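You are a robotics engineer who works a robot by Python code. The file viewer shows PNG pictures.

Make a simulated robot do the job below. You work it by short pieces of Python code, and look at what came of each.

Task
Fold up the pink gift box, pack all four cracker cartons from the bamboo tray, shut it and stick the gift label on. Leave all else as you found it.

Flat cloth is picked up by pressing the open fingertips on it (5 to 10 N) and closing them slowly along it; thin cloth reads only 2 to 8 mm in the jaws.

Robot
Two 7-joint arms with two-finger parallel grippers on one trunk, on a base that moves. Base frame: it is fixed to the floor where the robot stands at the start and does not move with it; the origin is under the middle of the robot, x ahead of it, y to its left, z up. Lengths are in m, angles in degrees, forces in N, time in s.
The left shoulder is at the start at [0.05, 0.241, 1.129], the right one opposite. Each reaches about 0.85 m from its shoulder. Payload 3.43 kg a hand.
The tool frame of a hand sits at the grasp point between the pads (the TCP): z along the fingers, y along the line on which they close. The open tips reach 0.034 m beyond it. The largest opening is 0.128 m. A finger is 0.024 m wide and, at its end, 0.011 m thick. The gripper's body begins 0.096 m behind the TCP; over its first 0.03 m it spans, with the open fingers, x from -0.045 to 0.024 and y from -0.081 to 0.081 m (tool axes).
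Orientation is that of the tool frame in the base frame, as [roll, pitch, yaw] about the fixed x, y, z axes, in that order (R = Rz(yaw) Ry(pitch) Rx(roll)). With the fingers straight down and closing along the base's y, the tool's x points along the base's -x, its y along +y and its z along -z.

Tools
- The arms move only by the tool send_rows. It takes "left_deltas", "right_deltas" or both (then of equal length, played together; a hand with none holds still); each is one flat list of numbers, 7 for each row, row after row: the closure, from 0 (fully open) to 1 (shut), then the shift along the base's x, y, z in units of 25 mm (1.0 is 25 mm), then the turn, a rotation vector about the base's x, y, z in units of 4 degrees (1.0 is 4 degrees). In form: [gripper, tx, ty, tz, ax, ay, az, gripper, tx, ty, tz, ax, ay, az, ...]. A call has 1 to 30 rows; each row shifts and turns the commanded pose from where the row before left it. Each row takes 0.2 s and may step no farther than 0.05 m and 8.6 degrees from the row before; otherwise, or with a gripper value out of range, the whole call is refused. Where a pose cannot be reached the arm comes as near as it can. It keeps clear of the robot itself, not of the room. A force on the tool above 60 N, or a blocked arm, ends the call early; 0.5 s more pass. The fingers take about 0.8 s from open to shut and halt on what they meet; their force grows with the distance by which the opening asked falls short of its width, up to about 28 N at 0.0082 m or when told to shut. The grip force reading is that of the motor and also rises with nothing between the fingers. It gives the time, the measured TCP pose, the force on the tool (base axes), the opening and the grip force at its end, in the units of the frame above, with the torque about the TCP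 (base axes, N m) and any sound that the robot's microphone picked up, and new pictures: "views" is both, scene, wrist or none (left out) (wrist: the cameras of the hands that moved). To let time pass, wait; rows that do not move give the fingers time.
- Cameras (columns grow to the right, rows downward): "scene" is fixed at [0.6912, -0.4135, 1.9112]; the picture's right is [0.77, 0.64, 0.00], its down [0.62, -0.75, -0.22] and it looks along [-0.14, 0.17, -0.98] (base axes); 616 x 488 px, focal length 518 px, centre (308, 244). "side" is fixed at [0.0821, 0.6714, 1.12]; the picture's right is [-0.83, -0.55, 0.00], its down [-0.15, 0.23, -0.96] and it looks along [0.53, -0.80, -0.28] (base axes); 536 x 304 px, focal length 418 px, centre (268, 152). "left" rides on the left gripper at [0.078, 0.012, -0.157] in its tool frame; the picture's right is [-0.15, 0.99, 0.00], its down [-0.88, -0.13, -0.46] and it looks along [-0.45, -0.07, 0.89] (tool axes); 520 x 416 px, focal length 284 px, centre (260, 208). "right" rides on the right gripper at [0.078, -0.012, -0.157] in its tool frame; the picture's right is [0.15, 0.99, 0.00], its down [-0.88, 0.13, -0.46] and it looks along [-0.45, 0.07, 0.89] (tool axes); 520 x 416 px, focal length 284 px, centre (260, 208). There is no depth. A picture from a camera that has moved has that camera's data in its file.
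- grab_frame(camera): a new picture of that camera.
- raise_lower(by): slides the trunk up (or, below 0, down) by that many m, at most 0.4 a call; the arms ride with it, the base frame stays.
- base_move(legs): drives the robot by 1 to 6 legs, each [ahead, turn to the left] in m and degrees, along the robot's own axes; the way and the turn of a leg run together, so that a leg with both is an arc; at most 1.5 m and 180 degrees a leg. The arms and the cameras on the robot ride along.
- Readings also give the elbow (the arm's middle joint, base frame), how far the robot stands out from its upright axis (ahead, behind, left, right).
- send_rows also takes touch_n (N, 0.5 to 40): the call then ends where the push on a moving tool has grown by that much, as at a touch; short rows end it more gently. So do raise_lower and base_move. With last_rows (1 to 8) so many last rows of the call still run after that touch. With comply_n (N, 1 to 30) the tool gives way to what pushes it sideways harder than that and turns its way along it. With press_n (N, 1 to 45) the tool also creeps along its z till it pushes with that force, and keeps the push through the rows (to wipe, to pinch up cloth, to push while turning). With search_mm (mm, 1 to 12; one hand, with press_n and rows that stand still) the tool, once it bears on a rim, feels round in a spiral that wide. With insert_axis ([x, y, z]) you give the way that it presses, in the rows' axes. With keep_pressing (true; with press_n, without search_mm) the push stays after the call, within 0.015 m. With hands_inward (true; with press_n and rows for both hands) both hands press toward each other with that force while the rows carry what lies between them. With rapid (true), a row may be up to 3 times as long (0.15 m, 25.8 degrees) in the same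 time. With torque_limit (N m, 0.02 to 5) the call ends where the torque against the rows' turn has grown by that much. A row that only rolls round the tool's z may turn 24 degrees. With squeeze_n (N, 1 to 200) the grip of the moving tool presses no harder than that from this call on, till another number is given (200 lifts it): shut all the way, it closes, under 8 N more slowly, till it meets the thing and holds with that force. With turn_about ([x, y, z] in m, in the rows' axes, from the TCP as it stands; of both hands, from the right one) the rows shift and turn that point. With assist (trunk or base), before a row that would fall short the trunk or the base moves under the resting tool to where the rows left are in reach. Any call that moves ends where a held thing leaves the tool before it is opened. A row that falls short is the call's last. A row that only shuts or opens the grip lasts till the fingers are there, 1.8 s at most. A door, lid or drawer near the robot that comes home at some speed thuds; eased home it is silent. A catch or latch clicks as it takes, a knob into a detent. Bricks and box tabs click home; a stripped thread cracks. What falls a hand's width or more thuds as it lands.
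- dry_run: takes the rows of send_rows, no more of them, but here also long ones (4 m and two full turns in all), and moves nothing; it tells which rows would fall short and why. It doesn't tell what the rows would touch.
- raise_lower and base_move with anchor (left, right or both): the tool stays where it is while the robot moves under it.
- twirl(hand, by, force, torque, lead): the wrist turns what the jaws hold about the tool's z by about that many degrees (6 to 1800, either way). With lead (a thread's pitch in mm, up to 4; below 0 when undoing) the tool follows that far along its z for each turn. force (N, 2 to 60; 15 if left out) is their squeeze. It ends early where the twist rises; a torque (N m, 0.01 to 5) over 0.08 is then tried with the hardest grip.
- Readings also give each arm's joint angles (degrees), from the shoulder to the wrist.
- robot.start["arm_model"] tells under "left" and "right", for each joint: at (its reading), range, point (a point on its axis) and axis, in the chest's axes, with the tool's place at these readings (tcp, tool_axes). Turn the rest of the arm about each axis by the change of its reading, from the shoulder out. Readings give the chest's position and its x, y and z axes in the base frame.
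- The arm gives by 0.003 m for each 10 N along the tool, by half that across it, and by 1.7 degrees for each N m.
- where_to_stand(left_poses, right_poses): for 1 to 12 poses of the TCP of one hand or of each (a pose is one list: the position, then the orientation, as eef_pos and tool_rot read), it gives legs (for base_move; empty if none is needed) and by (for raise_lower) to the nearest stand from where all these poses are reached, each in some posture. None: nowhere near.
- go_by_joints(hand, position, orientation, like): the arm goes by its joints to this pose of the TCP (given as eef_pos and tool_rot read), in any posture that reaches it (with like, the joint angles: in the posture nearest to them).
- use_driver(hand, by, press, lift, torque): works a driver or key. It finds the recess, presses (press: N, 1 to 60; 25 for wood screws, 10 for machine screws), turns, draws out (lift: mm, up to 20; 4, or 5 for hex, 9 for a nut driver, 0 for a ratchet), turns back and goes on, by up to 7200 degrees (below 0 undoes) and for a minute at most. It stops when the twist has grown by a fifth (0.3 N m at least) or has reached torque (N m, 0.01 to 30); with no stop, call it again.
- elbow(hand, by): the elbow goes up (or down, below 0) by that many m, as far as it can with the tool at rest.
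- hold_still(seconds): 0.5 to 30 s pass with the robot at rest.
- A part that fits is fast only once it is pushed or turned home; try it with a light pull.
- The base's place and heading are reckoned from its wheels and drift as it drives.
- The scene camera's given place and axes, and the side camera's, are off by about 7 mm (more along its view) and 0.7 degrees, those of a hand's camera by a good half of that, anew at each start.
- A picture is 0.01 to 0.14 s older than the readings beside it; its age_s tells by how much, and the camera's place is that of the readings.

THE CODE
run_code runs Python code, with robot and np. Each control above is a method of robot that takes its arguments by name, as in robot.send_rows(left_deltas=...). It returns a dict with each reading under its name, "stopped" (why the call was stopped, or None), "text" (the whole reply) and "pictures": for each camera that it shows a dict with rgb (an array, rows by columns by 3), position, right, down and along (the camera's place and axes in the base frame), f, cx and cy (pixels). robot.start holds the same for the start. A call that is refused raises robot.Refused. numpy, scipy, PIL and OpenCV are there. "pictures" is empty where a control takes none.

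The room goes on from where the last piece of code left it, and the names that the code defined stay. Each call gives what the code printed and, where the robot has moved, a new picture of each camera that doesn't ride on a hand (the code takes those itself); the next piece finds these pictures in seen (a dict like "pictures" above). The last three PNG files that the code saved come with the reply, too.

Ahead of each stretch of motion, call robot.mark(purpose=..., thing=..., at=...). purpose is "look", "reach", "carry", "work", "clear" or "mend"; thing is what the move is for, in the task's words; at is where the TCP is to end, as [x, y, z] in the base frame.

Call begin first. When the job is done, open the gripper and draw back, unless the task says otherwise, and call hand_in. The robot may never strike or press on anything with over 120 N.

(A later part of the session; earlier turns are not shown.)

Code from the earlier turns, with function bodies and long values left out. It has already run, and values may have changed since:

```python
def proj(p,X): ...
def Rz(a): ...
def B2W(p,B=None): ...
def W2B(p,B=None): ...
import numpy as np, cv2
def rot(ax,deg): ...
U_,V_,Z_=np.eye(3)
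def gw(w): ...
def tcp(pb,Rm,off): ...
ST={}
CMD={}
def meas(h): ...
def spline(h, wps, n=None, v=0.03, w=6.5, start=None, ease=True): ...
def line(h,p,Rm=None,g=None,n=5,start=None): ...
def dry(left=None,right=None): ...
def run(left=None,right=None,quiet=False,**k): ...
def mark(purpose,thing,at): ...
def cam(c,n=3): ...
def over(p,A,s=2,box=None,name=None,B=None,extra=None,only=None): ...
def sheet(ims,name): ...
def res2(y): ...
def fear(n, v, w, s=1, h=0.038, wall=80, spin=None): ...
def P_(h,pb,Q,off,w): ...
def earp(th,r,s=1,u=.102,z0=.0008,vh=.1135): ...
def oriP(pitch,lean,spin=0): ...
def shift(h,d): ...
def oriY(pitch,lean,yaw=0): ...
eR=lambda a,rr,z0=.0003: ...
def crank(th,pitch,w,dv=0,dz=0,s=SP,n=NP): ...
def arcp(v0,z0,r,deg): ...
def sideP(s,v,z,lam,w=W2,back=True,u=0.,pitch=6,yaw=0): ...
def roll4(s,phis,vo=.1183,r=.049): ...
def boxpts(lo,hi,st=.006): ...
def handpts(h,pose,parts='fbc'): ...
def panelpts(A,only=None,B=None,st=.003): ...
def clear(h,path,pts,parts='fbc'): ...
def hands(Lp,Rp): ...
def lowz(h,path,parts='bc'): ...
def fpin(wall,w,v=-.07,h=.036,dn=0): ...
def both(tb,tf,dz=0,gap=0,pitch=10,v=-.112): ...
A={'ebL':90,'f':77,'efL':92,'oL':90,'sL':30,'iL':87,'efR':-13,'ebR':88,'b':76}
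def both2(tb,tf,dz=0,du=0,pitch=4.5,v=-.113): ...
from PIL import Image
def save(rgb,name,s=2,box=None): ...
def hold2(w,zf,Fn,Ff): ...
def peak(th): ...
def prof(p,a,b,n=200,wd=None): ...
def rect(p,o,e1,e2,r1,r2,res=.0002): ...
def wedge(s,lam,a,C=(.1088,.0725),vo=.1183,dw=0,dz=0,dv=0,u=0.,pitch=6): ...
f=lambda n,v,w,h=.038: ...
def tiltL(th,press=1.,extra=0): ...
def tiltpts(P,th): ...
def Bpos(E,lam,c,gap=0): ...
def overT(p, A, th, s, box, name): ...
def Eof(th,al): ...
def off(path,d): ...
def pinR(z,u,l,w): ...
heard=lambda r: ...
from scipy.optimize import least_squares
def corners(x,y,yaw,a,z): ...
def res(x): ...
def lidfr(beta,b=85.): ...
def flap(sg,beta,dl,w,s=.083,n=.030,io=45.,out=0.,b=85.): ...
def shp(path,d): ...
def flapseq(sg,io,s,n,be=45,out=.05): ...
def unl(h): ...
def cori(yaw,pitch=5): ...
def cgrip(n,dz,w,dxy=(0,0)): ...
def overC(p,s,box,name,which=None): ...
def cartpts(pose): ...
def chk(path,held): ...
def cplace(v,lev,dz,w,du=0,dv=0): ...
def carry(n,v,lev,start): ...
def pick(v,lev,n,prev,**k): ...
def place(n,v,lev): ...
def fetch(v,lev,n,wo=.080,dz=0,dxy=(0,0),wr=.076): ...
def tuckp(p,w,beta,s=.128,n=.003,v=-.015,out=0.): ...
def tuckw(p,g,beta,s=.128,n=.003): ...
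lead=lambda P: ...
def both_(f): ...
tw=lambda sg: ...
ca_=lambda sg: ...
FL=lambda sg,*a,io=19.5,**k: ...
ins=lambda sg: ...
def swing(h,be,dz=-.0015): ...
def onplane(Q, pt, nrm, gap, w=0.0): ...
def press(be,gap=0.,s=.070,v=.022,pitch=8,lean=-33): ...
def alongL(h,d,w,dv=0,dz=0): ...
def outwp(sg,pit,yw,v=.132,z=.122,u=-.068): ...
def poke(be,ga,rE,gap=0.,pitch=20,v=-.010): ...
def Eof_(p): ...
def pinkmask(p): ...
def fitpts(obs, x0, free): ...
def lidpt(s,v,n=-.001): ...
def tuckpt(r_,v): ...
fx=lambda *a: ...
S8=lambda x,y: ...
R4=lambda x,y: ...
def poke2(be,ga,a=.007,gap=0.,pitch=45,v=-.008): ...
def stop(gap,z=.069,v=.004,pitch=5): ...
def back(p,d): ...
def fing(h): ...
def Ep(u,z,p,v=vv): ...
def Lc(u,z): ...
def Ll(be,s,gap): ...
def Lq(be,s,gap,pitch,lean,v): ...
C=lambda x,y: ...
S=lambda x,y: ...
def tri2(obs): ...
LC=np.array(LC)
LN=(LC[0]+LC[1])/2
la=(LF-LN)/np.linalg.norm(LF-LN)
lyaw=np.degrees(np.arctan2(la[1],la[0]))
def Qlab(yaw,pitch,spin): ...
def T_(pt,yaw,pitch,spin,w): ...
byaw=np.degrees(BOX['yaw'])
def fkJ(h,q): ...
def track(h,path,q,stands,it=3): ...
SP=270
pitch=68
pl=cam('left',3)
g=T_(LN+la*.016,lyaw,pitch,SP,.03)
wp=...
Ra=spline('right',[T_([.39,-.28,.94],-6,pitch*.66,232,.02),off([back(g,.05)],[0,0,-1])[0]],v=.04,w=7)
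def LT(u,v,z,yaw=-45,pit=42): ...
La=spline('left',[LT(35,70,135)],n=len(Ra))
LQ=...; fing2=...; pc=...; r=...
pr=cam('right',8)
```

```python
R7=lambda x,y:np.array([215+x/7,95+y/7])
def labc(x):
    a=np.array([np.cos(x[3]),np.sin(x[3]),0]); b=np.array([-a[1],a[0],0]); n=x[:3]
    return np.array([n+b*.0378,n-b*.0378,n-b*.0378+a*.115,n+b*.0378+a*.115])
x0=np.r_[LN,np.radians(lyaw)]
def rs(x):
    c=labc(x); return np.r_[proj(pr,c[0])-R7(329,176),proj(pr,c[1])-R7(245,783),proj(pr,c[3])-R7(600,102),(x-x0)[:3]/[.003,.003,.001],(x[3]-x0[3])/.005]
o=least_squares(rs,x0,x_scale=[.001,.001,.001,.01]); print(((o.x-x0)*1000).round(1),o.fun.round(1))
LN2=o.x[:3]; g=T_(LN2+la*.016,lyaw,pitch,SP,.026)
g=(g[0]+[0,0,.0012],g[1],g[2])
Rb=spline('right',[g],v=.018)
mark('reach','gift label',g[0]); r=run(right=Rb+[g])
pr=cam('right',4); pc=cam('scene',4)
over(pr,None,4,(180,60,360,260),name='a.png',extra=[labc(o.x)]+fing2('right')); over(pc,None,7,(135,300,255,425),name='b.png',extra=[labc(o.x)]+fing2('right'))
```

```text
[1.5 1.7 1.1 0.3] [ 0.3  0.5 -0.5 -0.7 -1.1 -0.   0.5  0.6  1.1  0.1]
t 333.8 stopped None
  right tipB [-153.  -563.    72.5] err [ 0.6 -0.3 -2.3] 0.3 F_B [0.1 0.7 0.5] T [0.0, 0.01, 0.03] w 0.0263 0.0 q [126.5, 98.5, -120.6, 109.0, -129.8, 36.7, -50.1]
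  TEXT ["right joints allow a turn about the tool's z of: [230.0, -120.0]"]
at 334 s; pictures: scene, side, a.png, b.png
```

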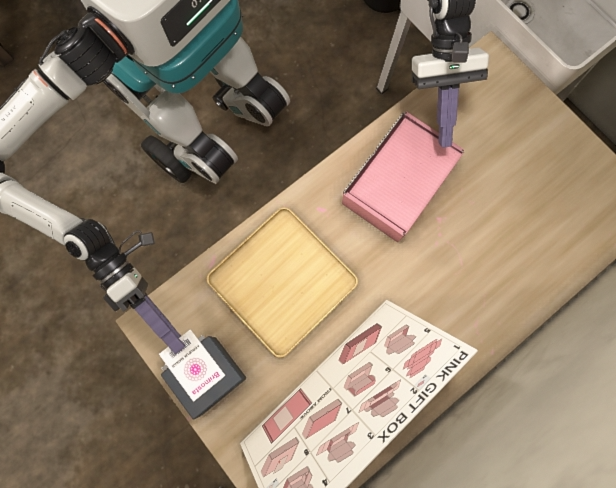

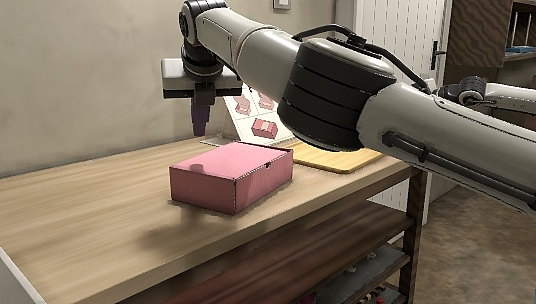

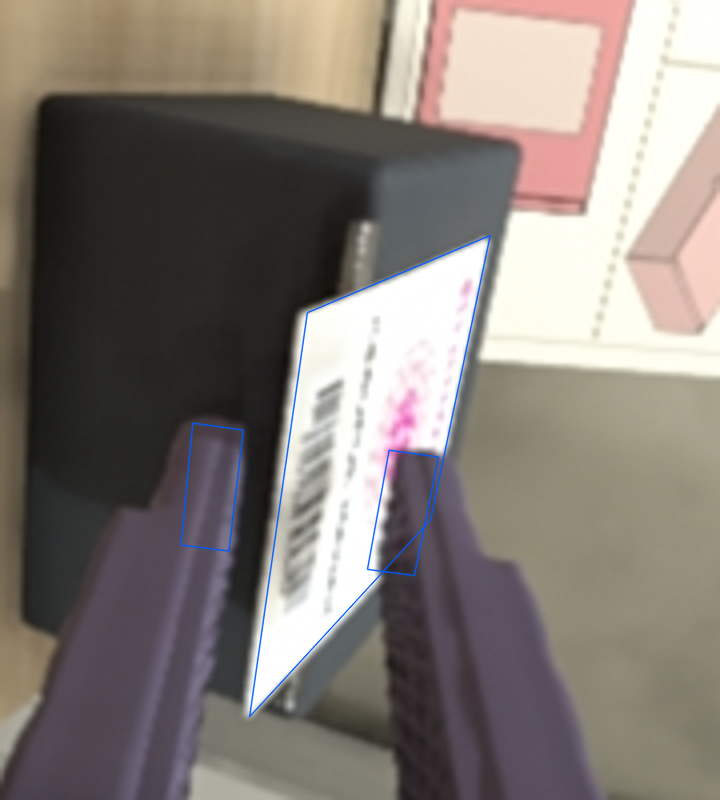

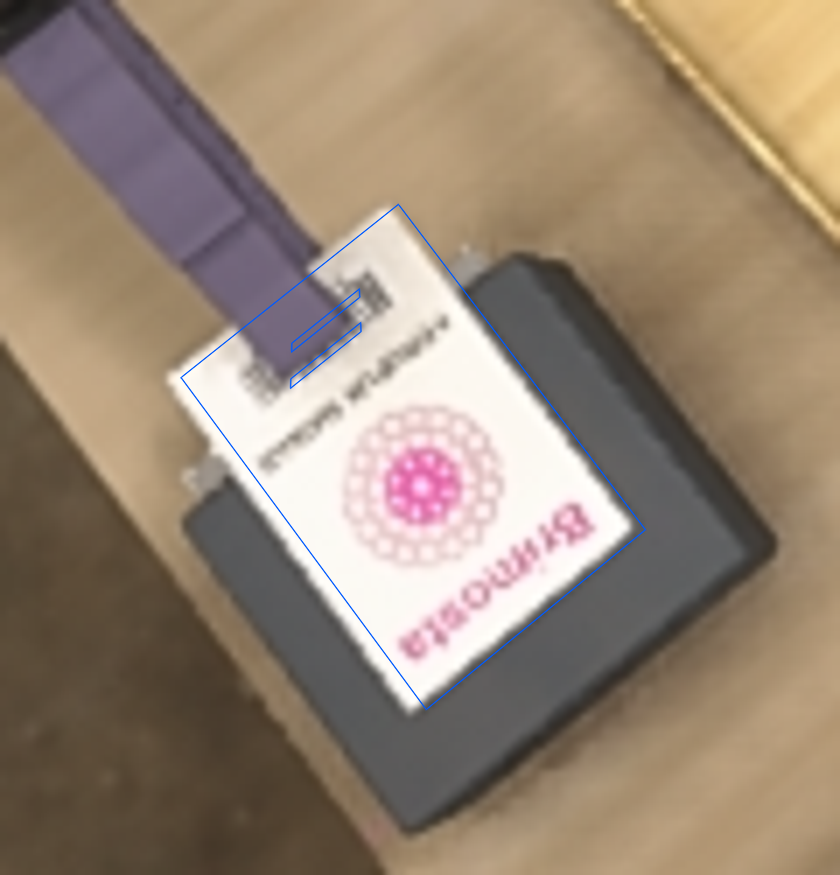

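```python
gc=(g[0]+[0,0,.001],g[1],1.0)
mark('work','gift label',gc[0]+[0,0,.02]+la*.002)
r=run(right=[gc],squeeze_n=14)
pr0=cam('right',3); over(pr0,None,4,(180,60,360,260),name='a.png',extra=[labc(o.x)])
Rb=line('right',gc[0]+[0,0,.02]+la*.002,n=4)
r=run(right=Rb+[Rb[-1]]*2); print(r.get('right_mean force'))
pr=cam('right',3); pc=cam('scene',3)
over(pr,None,4,(160,60,360,260),name='b.png',extra=[labc(o.x)]); over(pc,None,7,(135,300,255,425),name='c.png',extra=[labc(o.x)])
```

```text
t 334.9 stopped None
  right tipB [-153.1 -562.4   78.9] err [0.4 0.2 2.8] 0.5 F_B [10.3 -3.7  6.5] T [0.04, -0.2, -0.08] w 0.0019 12.0 q [126.6, 98.4, -120.2, 109.0, -129.9, 36.6, -50.1]
  TEXT ["right joints allow a turn about the tool's z of: [230.0, -120.0]"]
t 336.2 stopped None
  right tipB [-151.6 -563.8   94.1] err [-0.  -0.7 -1.8] 0.2 F_B [ 0.7 -0.   0.3] T [0.04, -0.05, 0.0] w 0.0003 10.3 q [127.0, 97.6, -117.7, 108.4, -126.4, 39.0, -52.7]
  TEXT ["right joints allow a turn about the tool's z of: [230.0, -120.0]"]
[0.2, -0.3, 0.21]
at 336 s; pictures: scene, side, a.png, b.png, c.png
```

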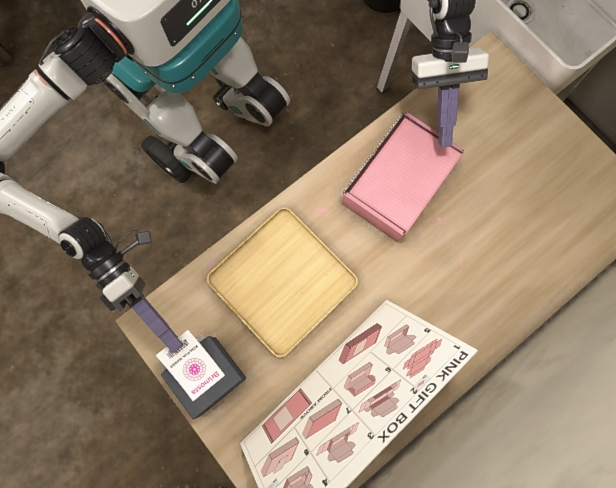

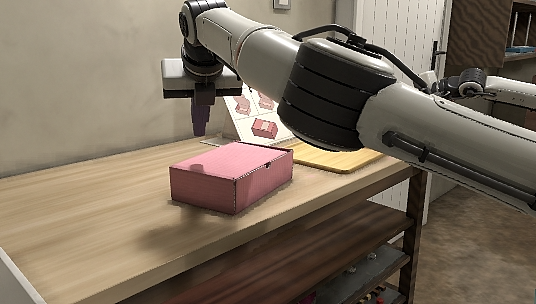

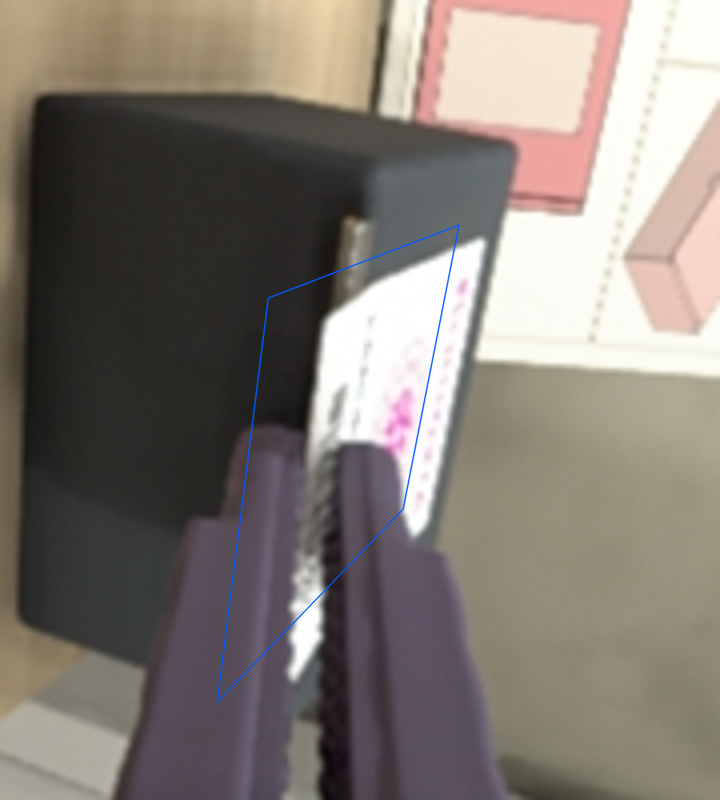

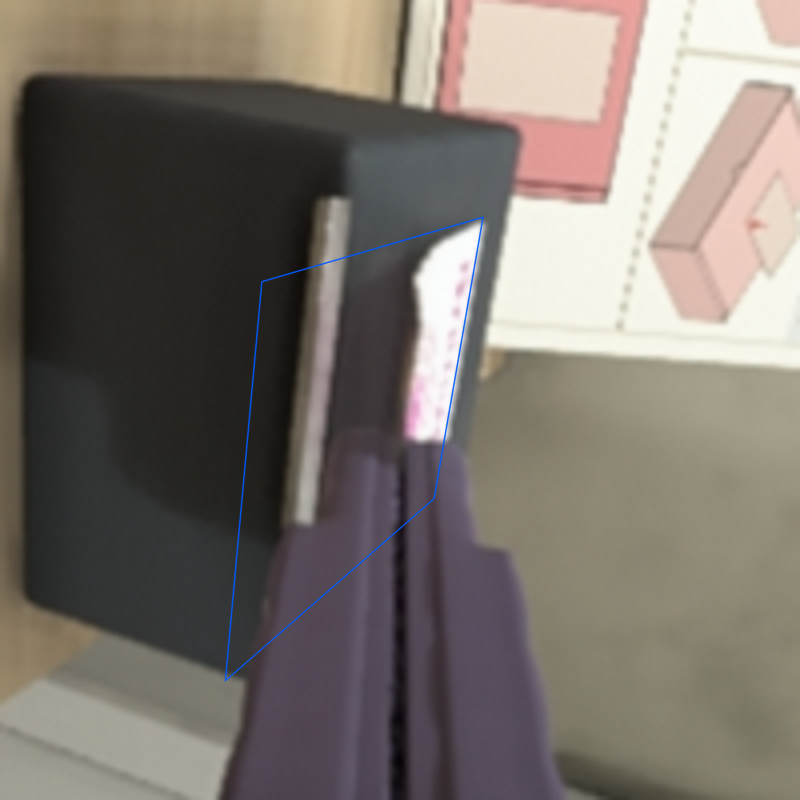

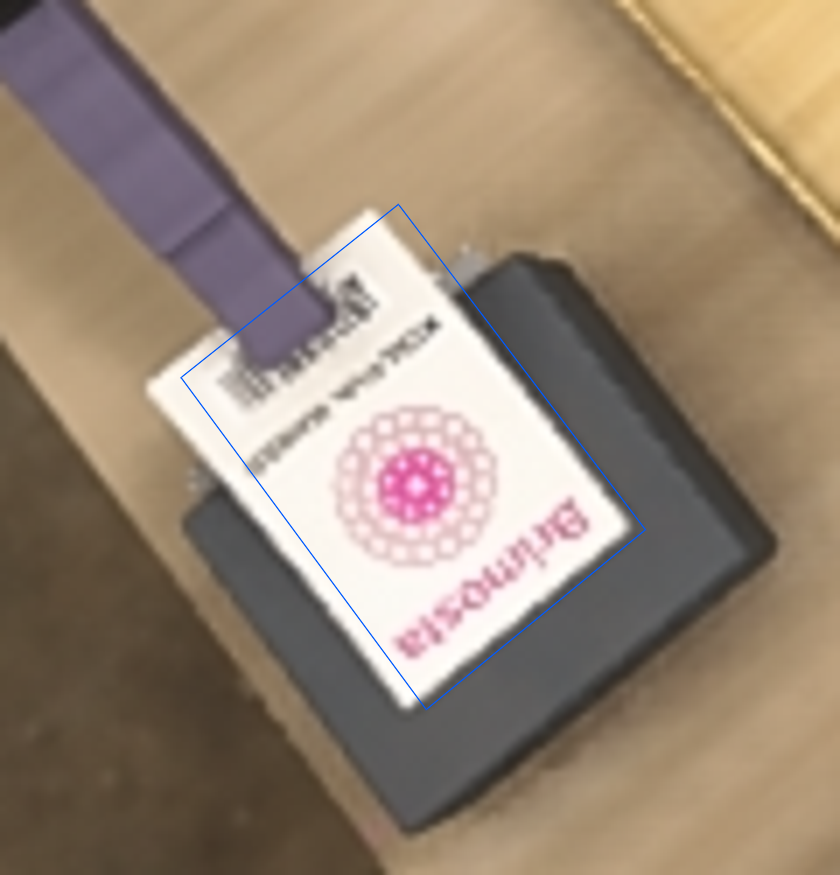

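```python
Rb=spline('right',[(gc[0]+[0,0,.05]+la*.007,gc[1],1.),(gc[0]+[0,0.004,.09]+la*.015,gc[1],1.)],v=.012)
mark('work','gift label',Rb[-1][0])
r=run(right=Rb+[Rb[-1]]*2); print(r.get('right_mean force'),r.get('heard'))
pr=cam('right',3); pc=cam('scene',3); pl=cam('left',3)
save(pr['rgb'],'a.png',4,(140,50,360,260)); save(pc['rgb'],'b.png',7,(120,300,255,435)); save(pl['rgb'],'c.png',2)
```

```text
t 338.5 stopped None
  right tipB [-138.5 -563.3  164.8] err [ 0.3 -0.8 -1.1] 0.2 F_B [ 0.1  0.2 -0.3] T [0.0, -0.03, 0.0] w 0.0003 9.6 q [129.1, 91.6, -109.7, 103.5, -116.9, 47.1, -58.8]
  TEXT ["right joints allow a turn about the tool's z of: [230.0, -110.0]"]
[0.54, -0.35, -0.28] None
at 339 s; pictures: scene, side, a.png, b.png, c.png
```

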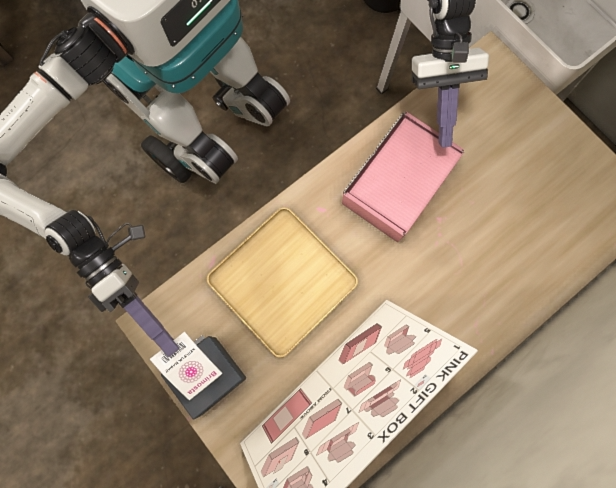

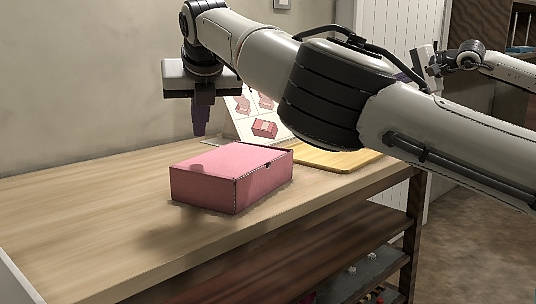

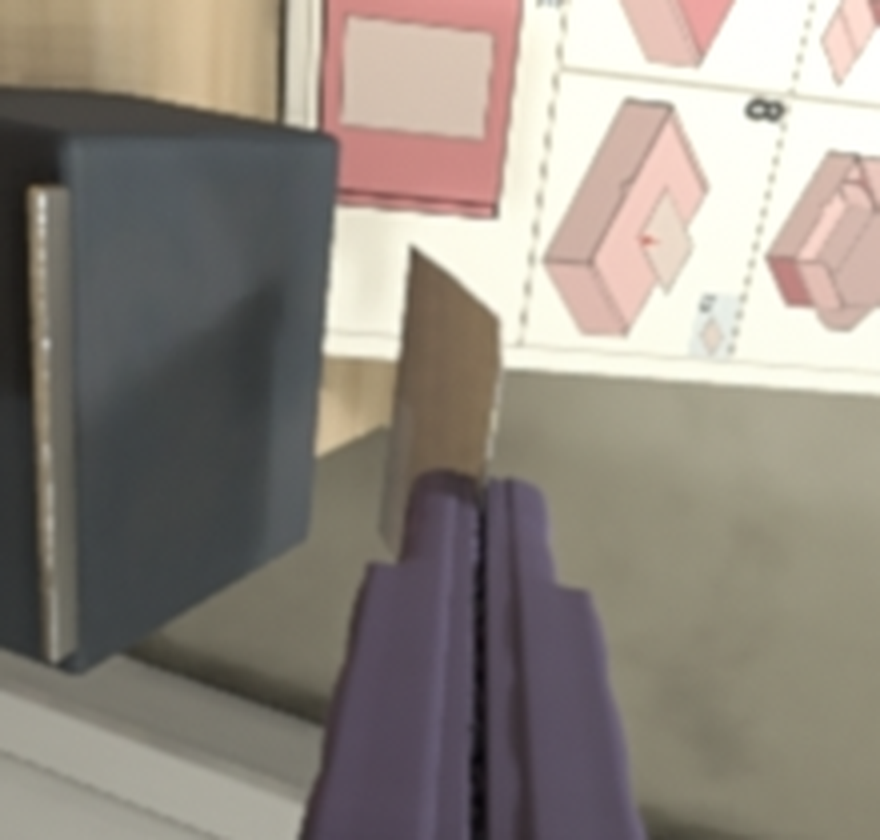

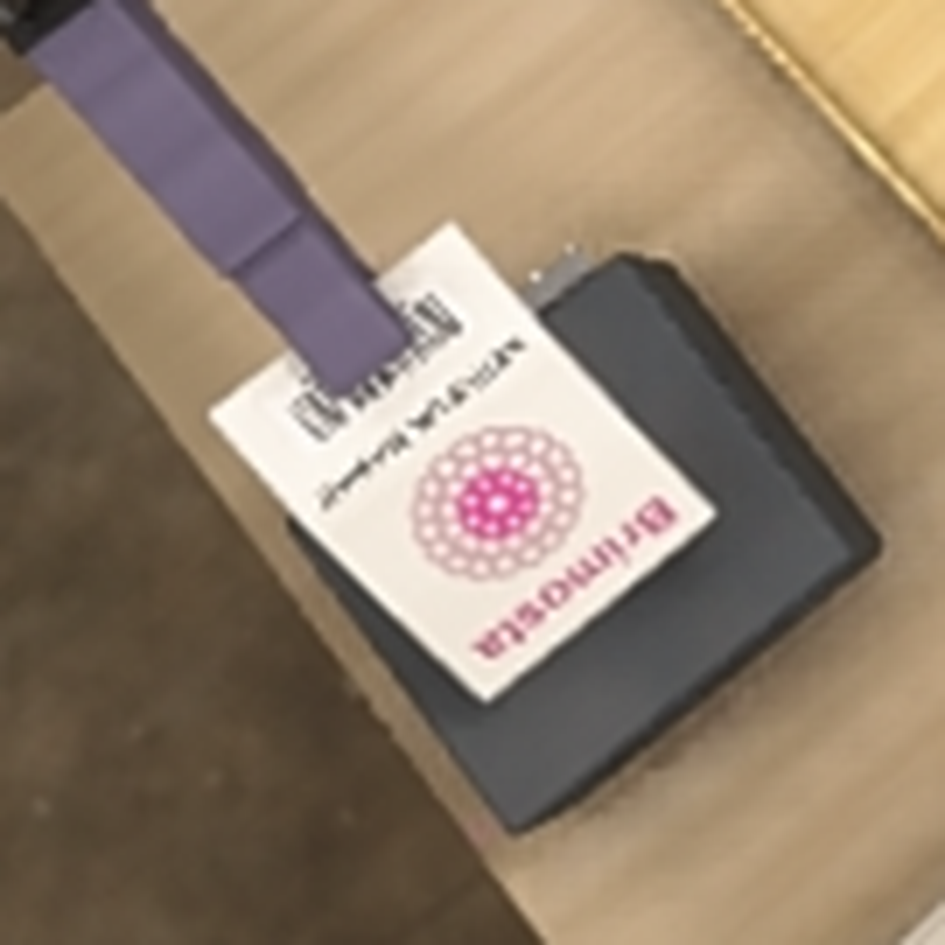

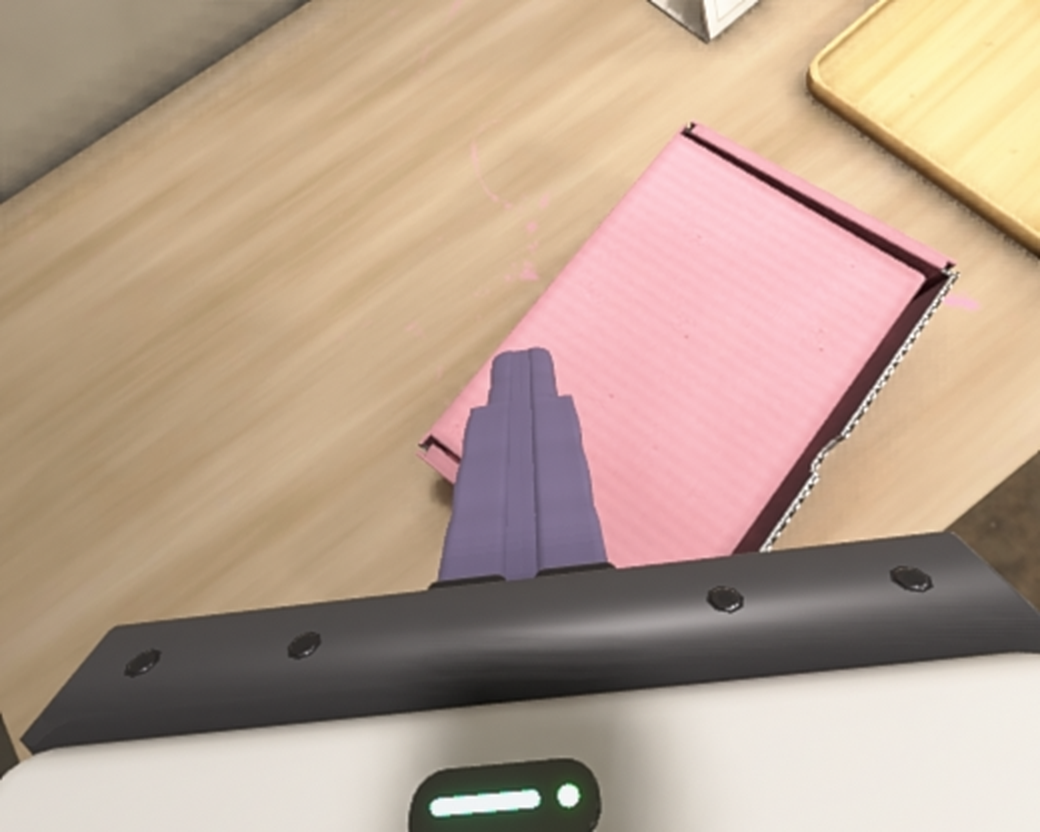

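```python
DR=np.array([.002,.002,0])
def shift(p): q=dict(p); q['position']=p['position']+DR; return q
W4=lambda x,y:np.array([140+x/4,50+y/4]); C7=lambda x,y:np.array([120+x/7,300+y/7])
pm,Qm=meas('right'); pcs=shift(pc)
def labt(x,n=9):
    # label outline in the tool frame: grip depth, side offset, skew, start angle, droop
    d,xo,sk,a0,dr=x; s=np.linspace(0,.115,n+1); sm=(s[1:]+s[:-1])/2; k=np.clip((sm-d)/(.115-d),0,1); ang=a0+dr*(1-(1-k)**3)
    z=np.r_[0,np.cumsum(np.cos(ang))]*.115/n; y=np.r_[0,np.cumsum(np.sin(ang))]*.115/n
    Lf=np.c_[np.full(n+1,.0378),-y,z]; Rt=Lf*[-1,1,1]; P=np.vstack([Lf,Rt[::-1]])-[0,0,d]
    return P@rot(V_,sk).T+[xo,0,.034]
print('tool y in world',Qm[:,1].round(2))
def rs(x):
    P=labt(x)@Qm.T+pm; nl,fl,fr,nr=P[0],P[9],P[10],P[19]
    return np.r_[proj(pr,fl)-W4(413,245),proj(pr,nl)-W4(500,320),(proj(pr,fr)-W4(379,540))*.5,proj(pcs,nl)-C7(452,220),proj(pcs,nr)-C7(207,412),proj(pcs,fr)-C7(488,704),proj(pcs,fl)-C7(718,516)]
o2=least_squares(rs,[.016,0,0,0,.2],x_scale=[.001,.001,1,.01,.01]); print(o2.x,o2.fun.round(1)); LX=o2.x
Pw=labt(LX)@Qm.T+pm; print((Pw[[0,9,10,19]]-(pm+Qm[:,2]*.034))@Rz(np.radians(lyaw))*1000)
over(pr,None,4,(140,50,360,260),name='a.png',extra=[Pw]); over(pcs,None,7,(120,300,255,435),name='b.png',extra=[Pw])
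over(pl,A,2,name='c.png',only=['l','f','sL','sR'])
```

```text
tool y in world [ 0.37 -0.07  0.93]
[ 0.0167  0.0027 -3.0085 -0.1364  0.4992] [ 0.1 -0.8  2.7  2.2  0.  -0.9  2.4  0.1  1.6 -1.6 -1.2 -0.5 -0.3  1.2]
[[-13.7462  41.3029   5.4811]
 [ 81.499   35.7281 -55.1192]
 [ 78.0212 -39.7773 -53.6392]
 [-17.2239 -34.2026   6.961 ]]
at 339 s; pictures: a.png, b.png, c.png
```

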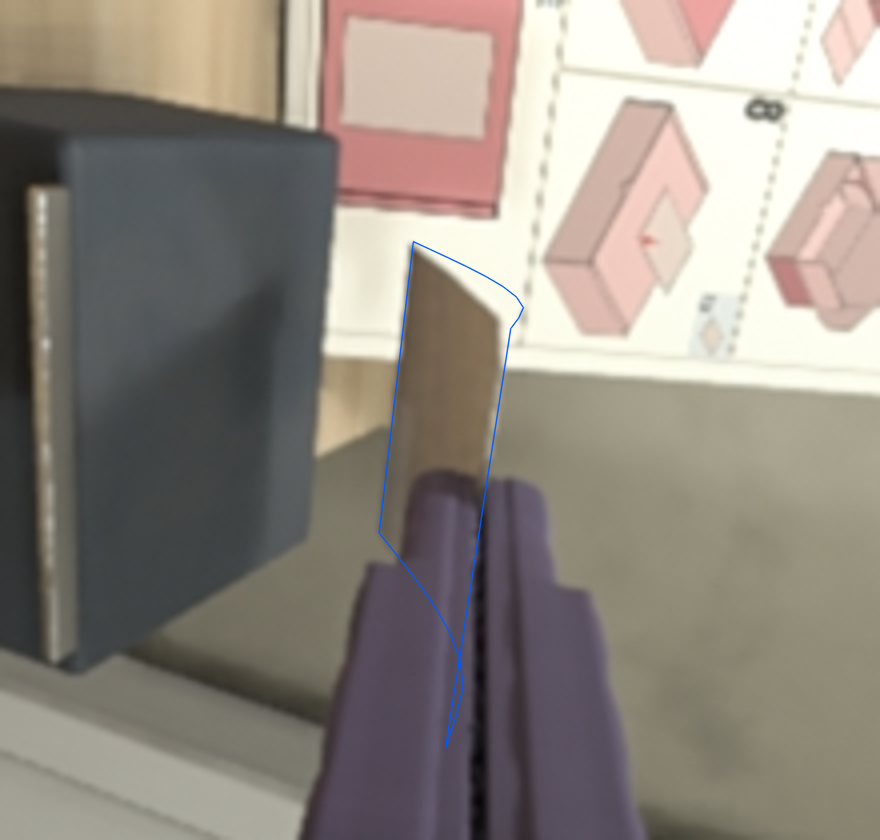

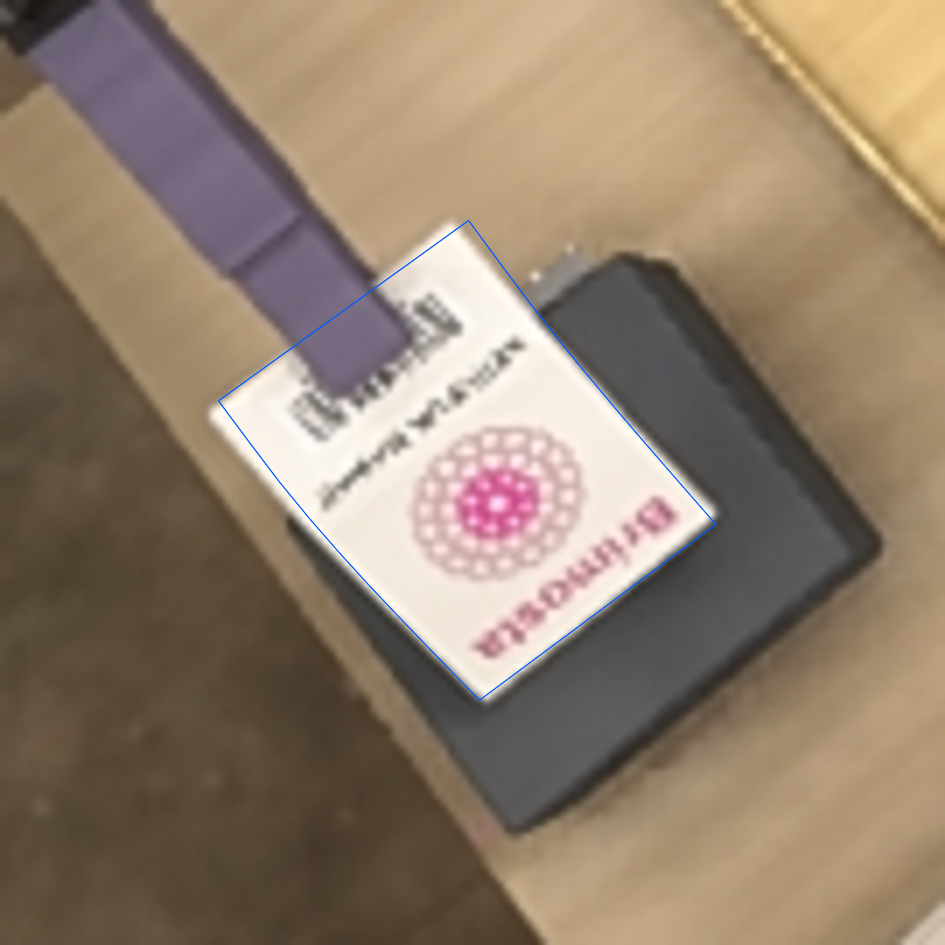

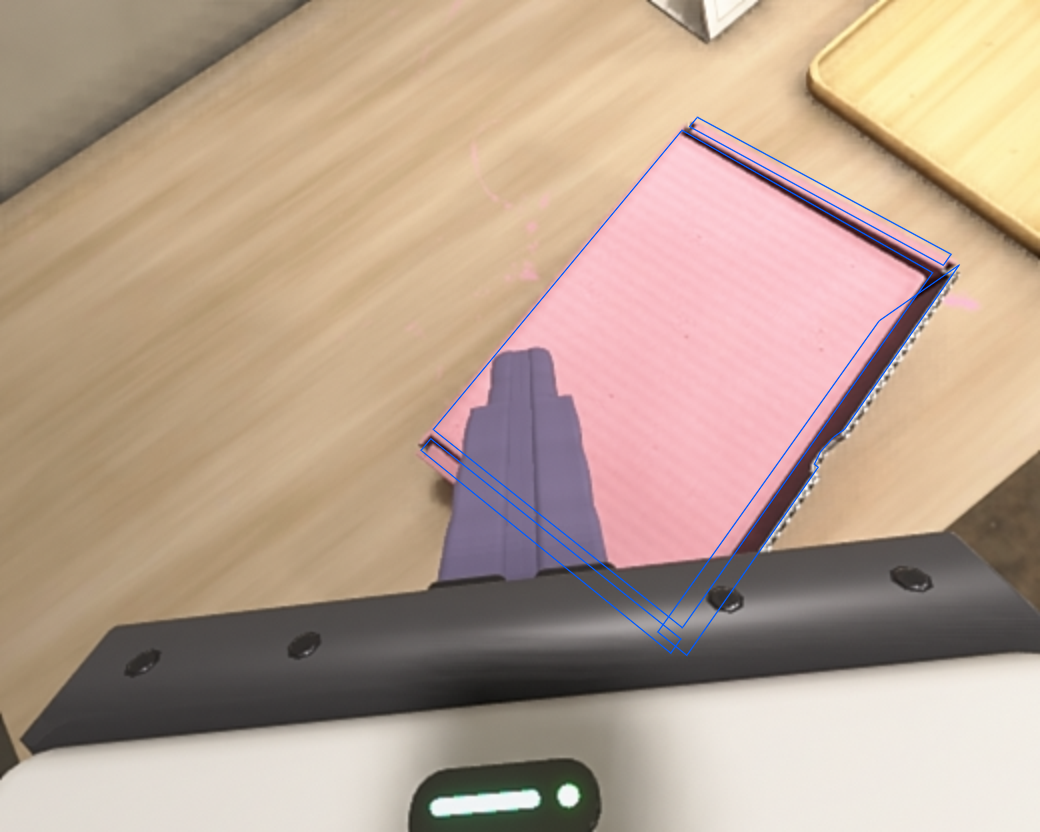

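```python
hv=T_(B2W(np.array([-.025,-.021,.147])),byaw+2.3,70,SP,0)[:2]+(1.,)
Rb=spline('right',[T_([.535,-.30,.972],-3,69,SP,0)[:2]+(1.,),hv],v=.035)
print(len(Rb),hands([CMD['left']],Rb)[-6:]); r=dry(right=Rb)
if 'short' not in r['text']:
    mark('carry','gift label',hv[0]); r=run(right=Rb+[hv]*3); print(r.get('heard'))
    pm,Qm=meas('right'); Pw=labt(LX)@Qm.T+pm; print((W2B(Pw[[0,9,10,19]])*1000).round(1))
    pr=cam('right',4); pc=cam('scene',4); pl=cam('left',4); ps=cam('side',4)
    sheet([over(shift(pc),A,5,(330,100,475,250),only=['l'],extra=[Pw]),over(shift(ps),A,5,(160,90,320,225),only=['l'],extra=[Pw])],'a.png')
    over(pr,A,3,(60,0,400,300),name='b.png',only=['l'],extra=[Pw]); over(pl,A,3,(200,30,520,300),name='c.png',only=['l'],extra=[Pw])
```

```text
20 [164, 143, 124, 108, 96, 79]
DRY every row is in reach
t 343.2 stopped None
  right tipB [-24.1 -21.9 146.2] err [ 1.  -1.  -0.8] 0.3 F_B [ 0.2  0.3 -1.2] T [0.0, 0.01, 0.0] w 0.0003 9.9 q [115.8, 17.4, -107.5, 98.9, -139.9, 66.4, 5.0]
  TEXT ["right joints allow a turn about the tool's z of: [200.0, -210.0]"]
None
[[-39.7  18.8 151.4]
 [ 57.7  17.5  94.1]
 [ 57.4 -58.1  95.2]
 [-40.1 -56.8 152.5]]
at 343 s; pictures: scene, side, a.png, b.png, c.png
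```

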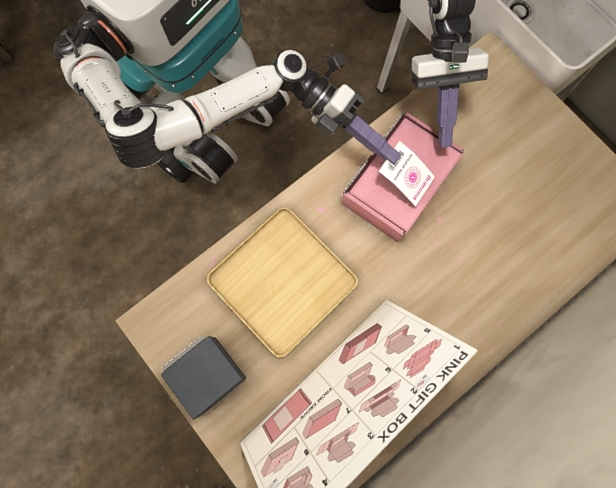

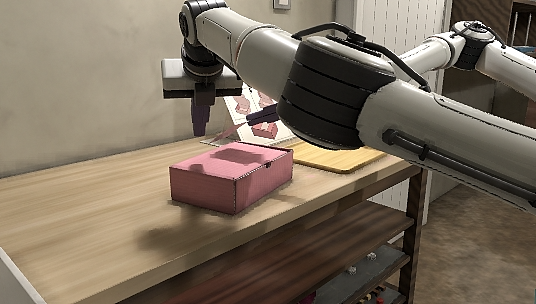

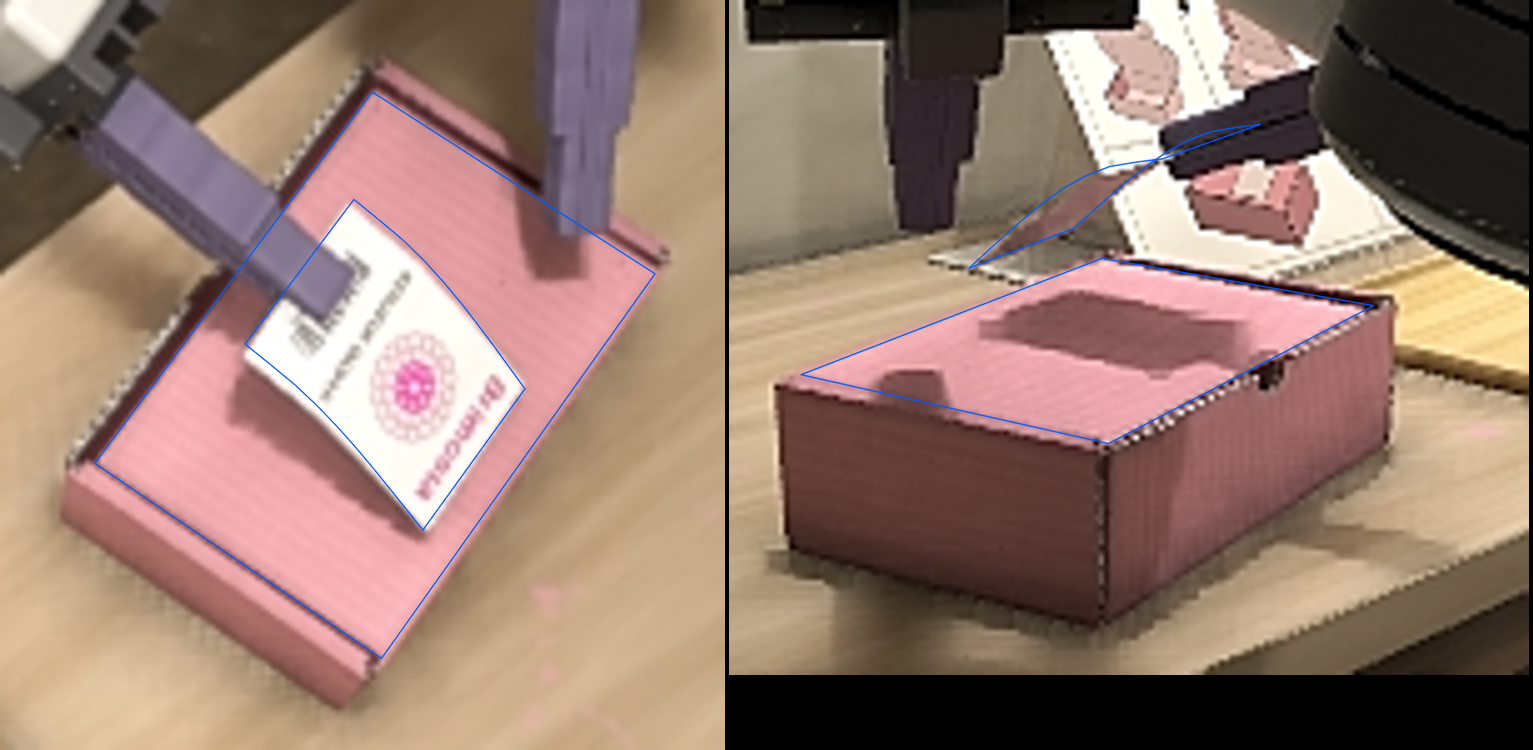

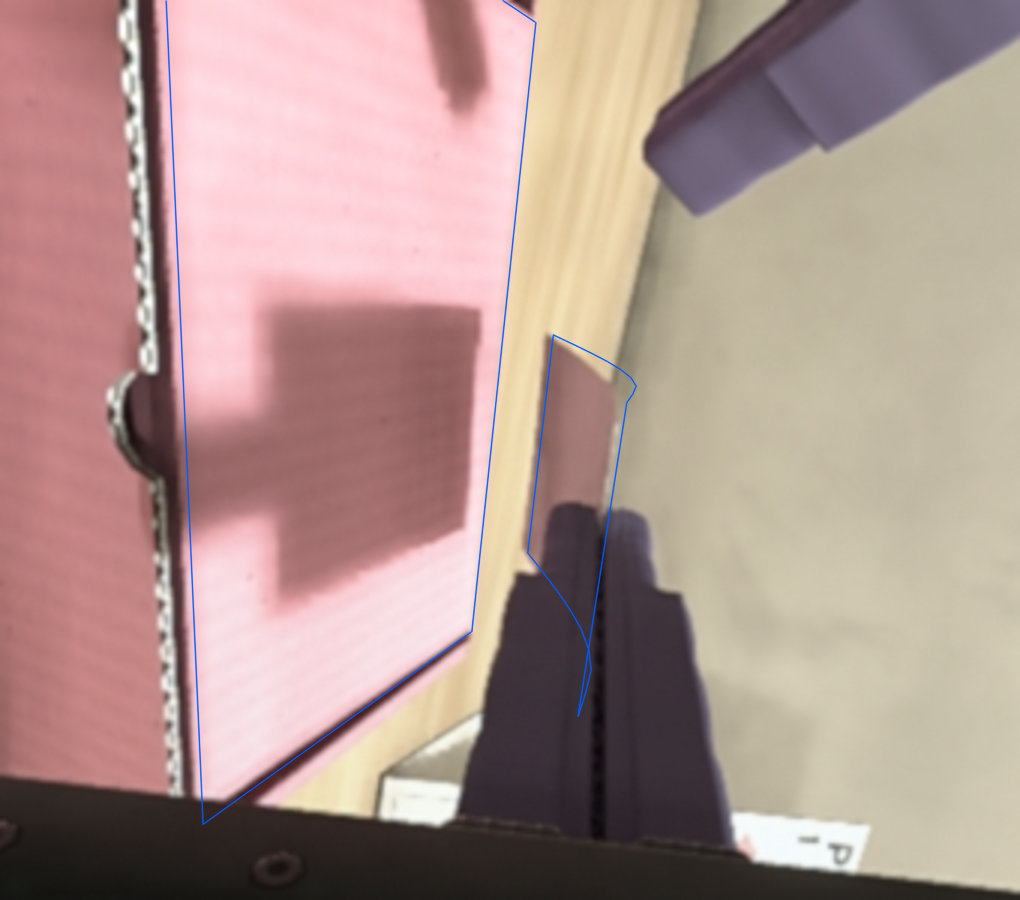

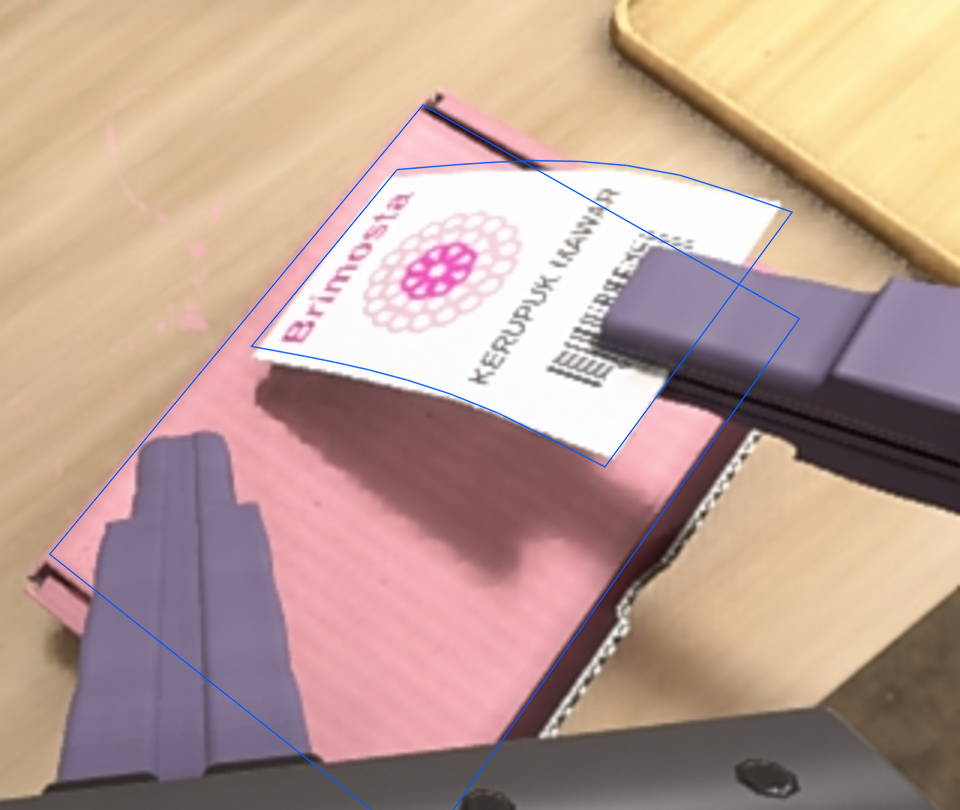

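```python
def RT(u,z,v=-20.7,w=0,pit=70): return T_(B2W(np.array([u,v,z])/1000),byaw+2.3,pit,SP,0)[:2]+(gw(w) if w else 1.,)
def LE(u,v,z,yaw=-45,pit=42):
    Q=Qlab(byaw+yaw,pit,180); return (tcp(np.array([u,v,z])/1000,Q,[-.012,0,.034]),Q,1.)
oz=.8
Rb=spline('right',[RT(-24.3,124+oz),RT(-30.5,109.3+oz),RT(-34.4,99+oz),RT(-37,89+oz),RT(-38.2,81.5+oz)],v=.007)
n=len(Rb); La=[CMD['left']]*4+spline('left',[LE(43,20,108),LE(47,-19,84)],n=n-3)
print(n,hands(La,Rb),lowz('right',Rb[-1:],'bc'),clear('right',Rb[-3:],panelpts(A,['f','l']),'f'),clear('right',Rb[-1:],panelpts(A,['f','l']),'bc')); r=dry(La,Rb)
if 'short' not in r['text']:
    mark('carry','gift label',Rb[-1][0]); r=run(La+[La[-1]],Rb); print(r.get('heard'))
    TG=B2W(np.array([[-55,17,68.5],[60,17,69.5],[60,-59,69.5],[-55,-59,68.5]])/1000)
    pr=cam('right',4); pc=cam('scene',4); pl=cam('left',4); ps=cam('side',4)
    sheet([over(shift(pc),A,5,(330,100,475,250),only=['l'],extra=[TG]),over(shift(ps),A,5,(160,90,320,225),only=['l'],extra=[TG])],'a.png')
    over(pr,A,3,(60,0,400,300),name='b.png',only=['l'],extra=[TG]); over(pl,A,3,(200,30,520,300),name='c.png',only=['l'],extra=[TG])
```

```text
13 [78, 77, 77, 77, 73, 70, 67, 62, 58, 52, 47, 42, 38, 34] [50] [13, 9, 5] [95]
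DRY every row is in reach
t 346.5 stopped None
  left tipB [ 53.4 -24.9  90. ] err [ 0.   0.3 -2. ] 0.1 F_B [1.1 0.7 0.2] T [0.01, 0.01, -0.01] w 0.0001 22.2 q [105.0, 5.6, -98.2, 37.5, -67.9, 56.4, -11.6]
  right tipB [-38.  -21.   80.3] err [ 0.2 -0.5 -2. ] 0.3 F_B [ 0.4  0.1 -0.7] T [0.0, -0.02, 0.05] w 0.0003 10.1 q [110.0, 17.0, -111.6, 103.4, -149.1, 69.2, 13.3]
  TEXT ["left joints allow a turn about the tool's z of: [160.0, -190.0]", "right joints allow a turn about the tool's z of: [180.0, -220.0]"]
None
at 347 s; pictures: scene, side, a.png, b.png, c.png
```

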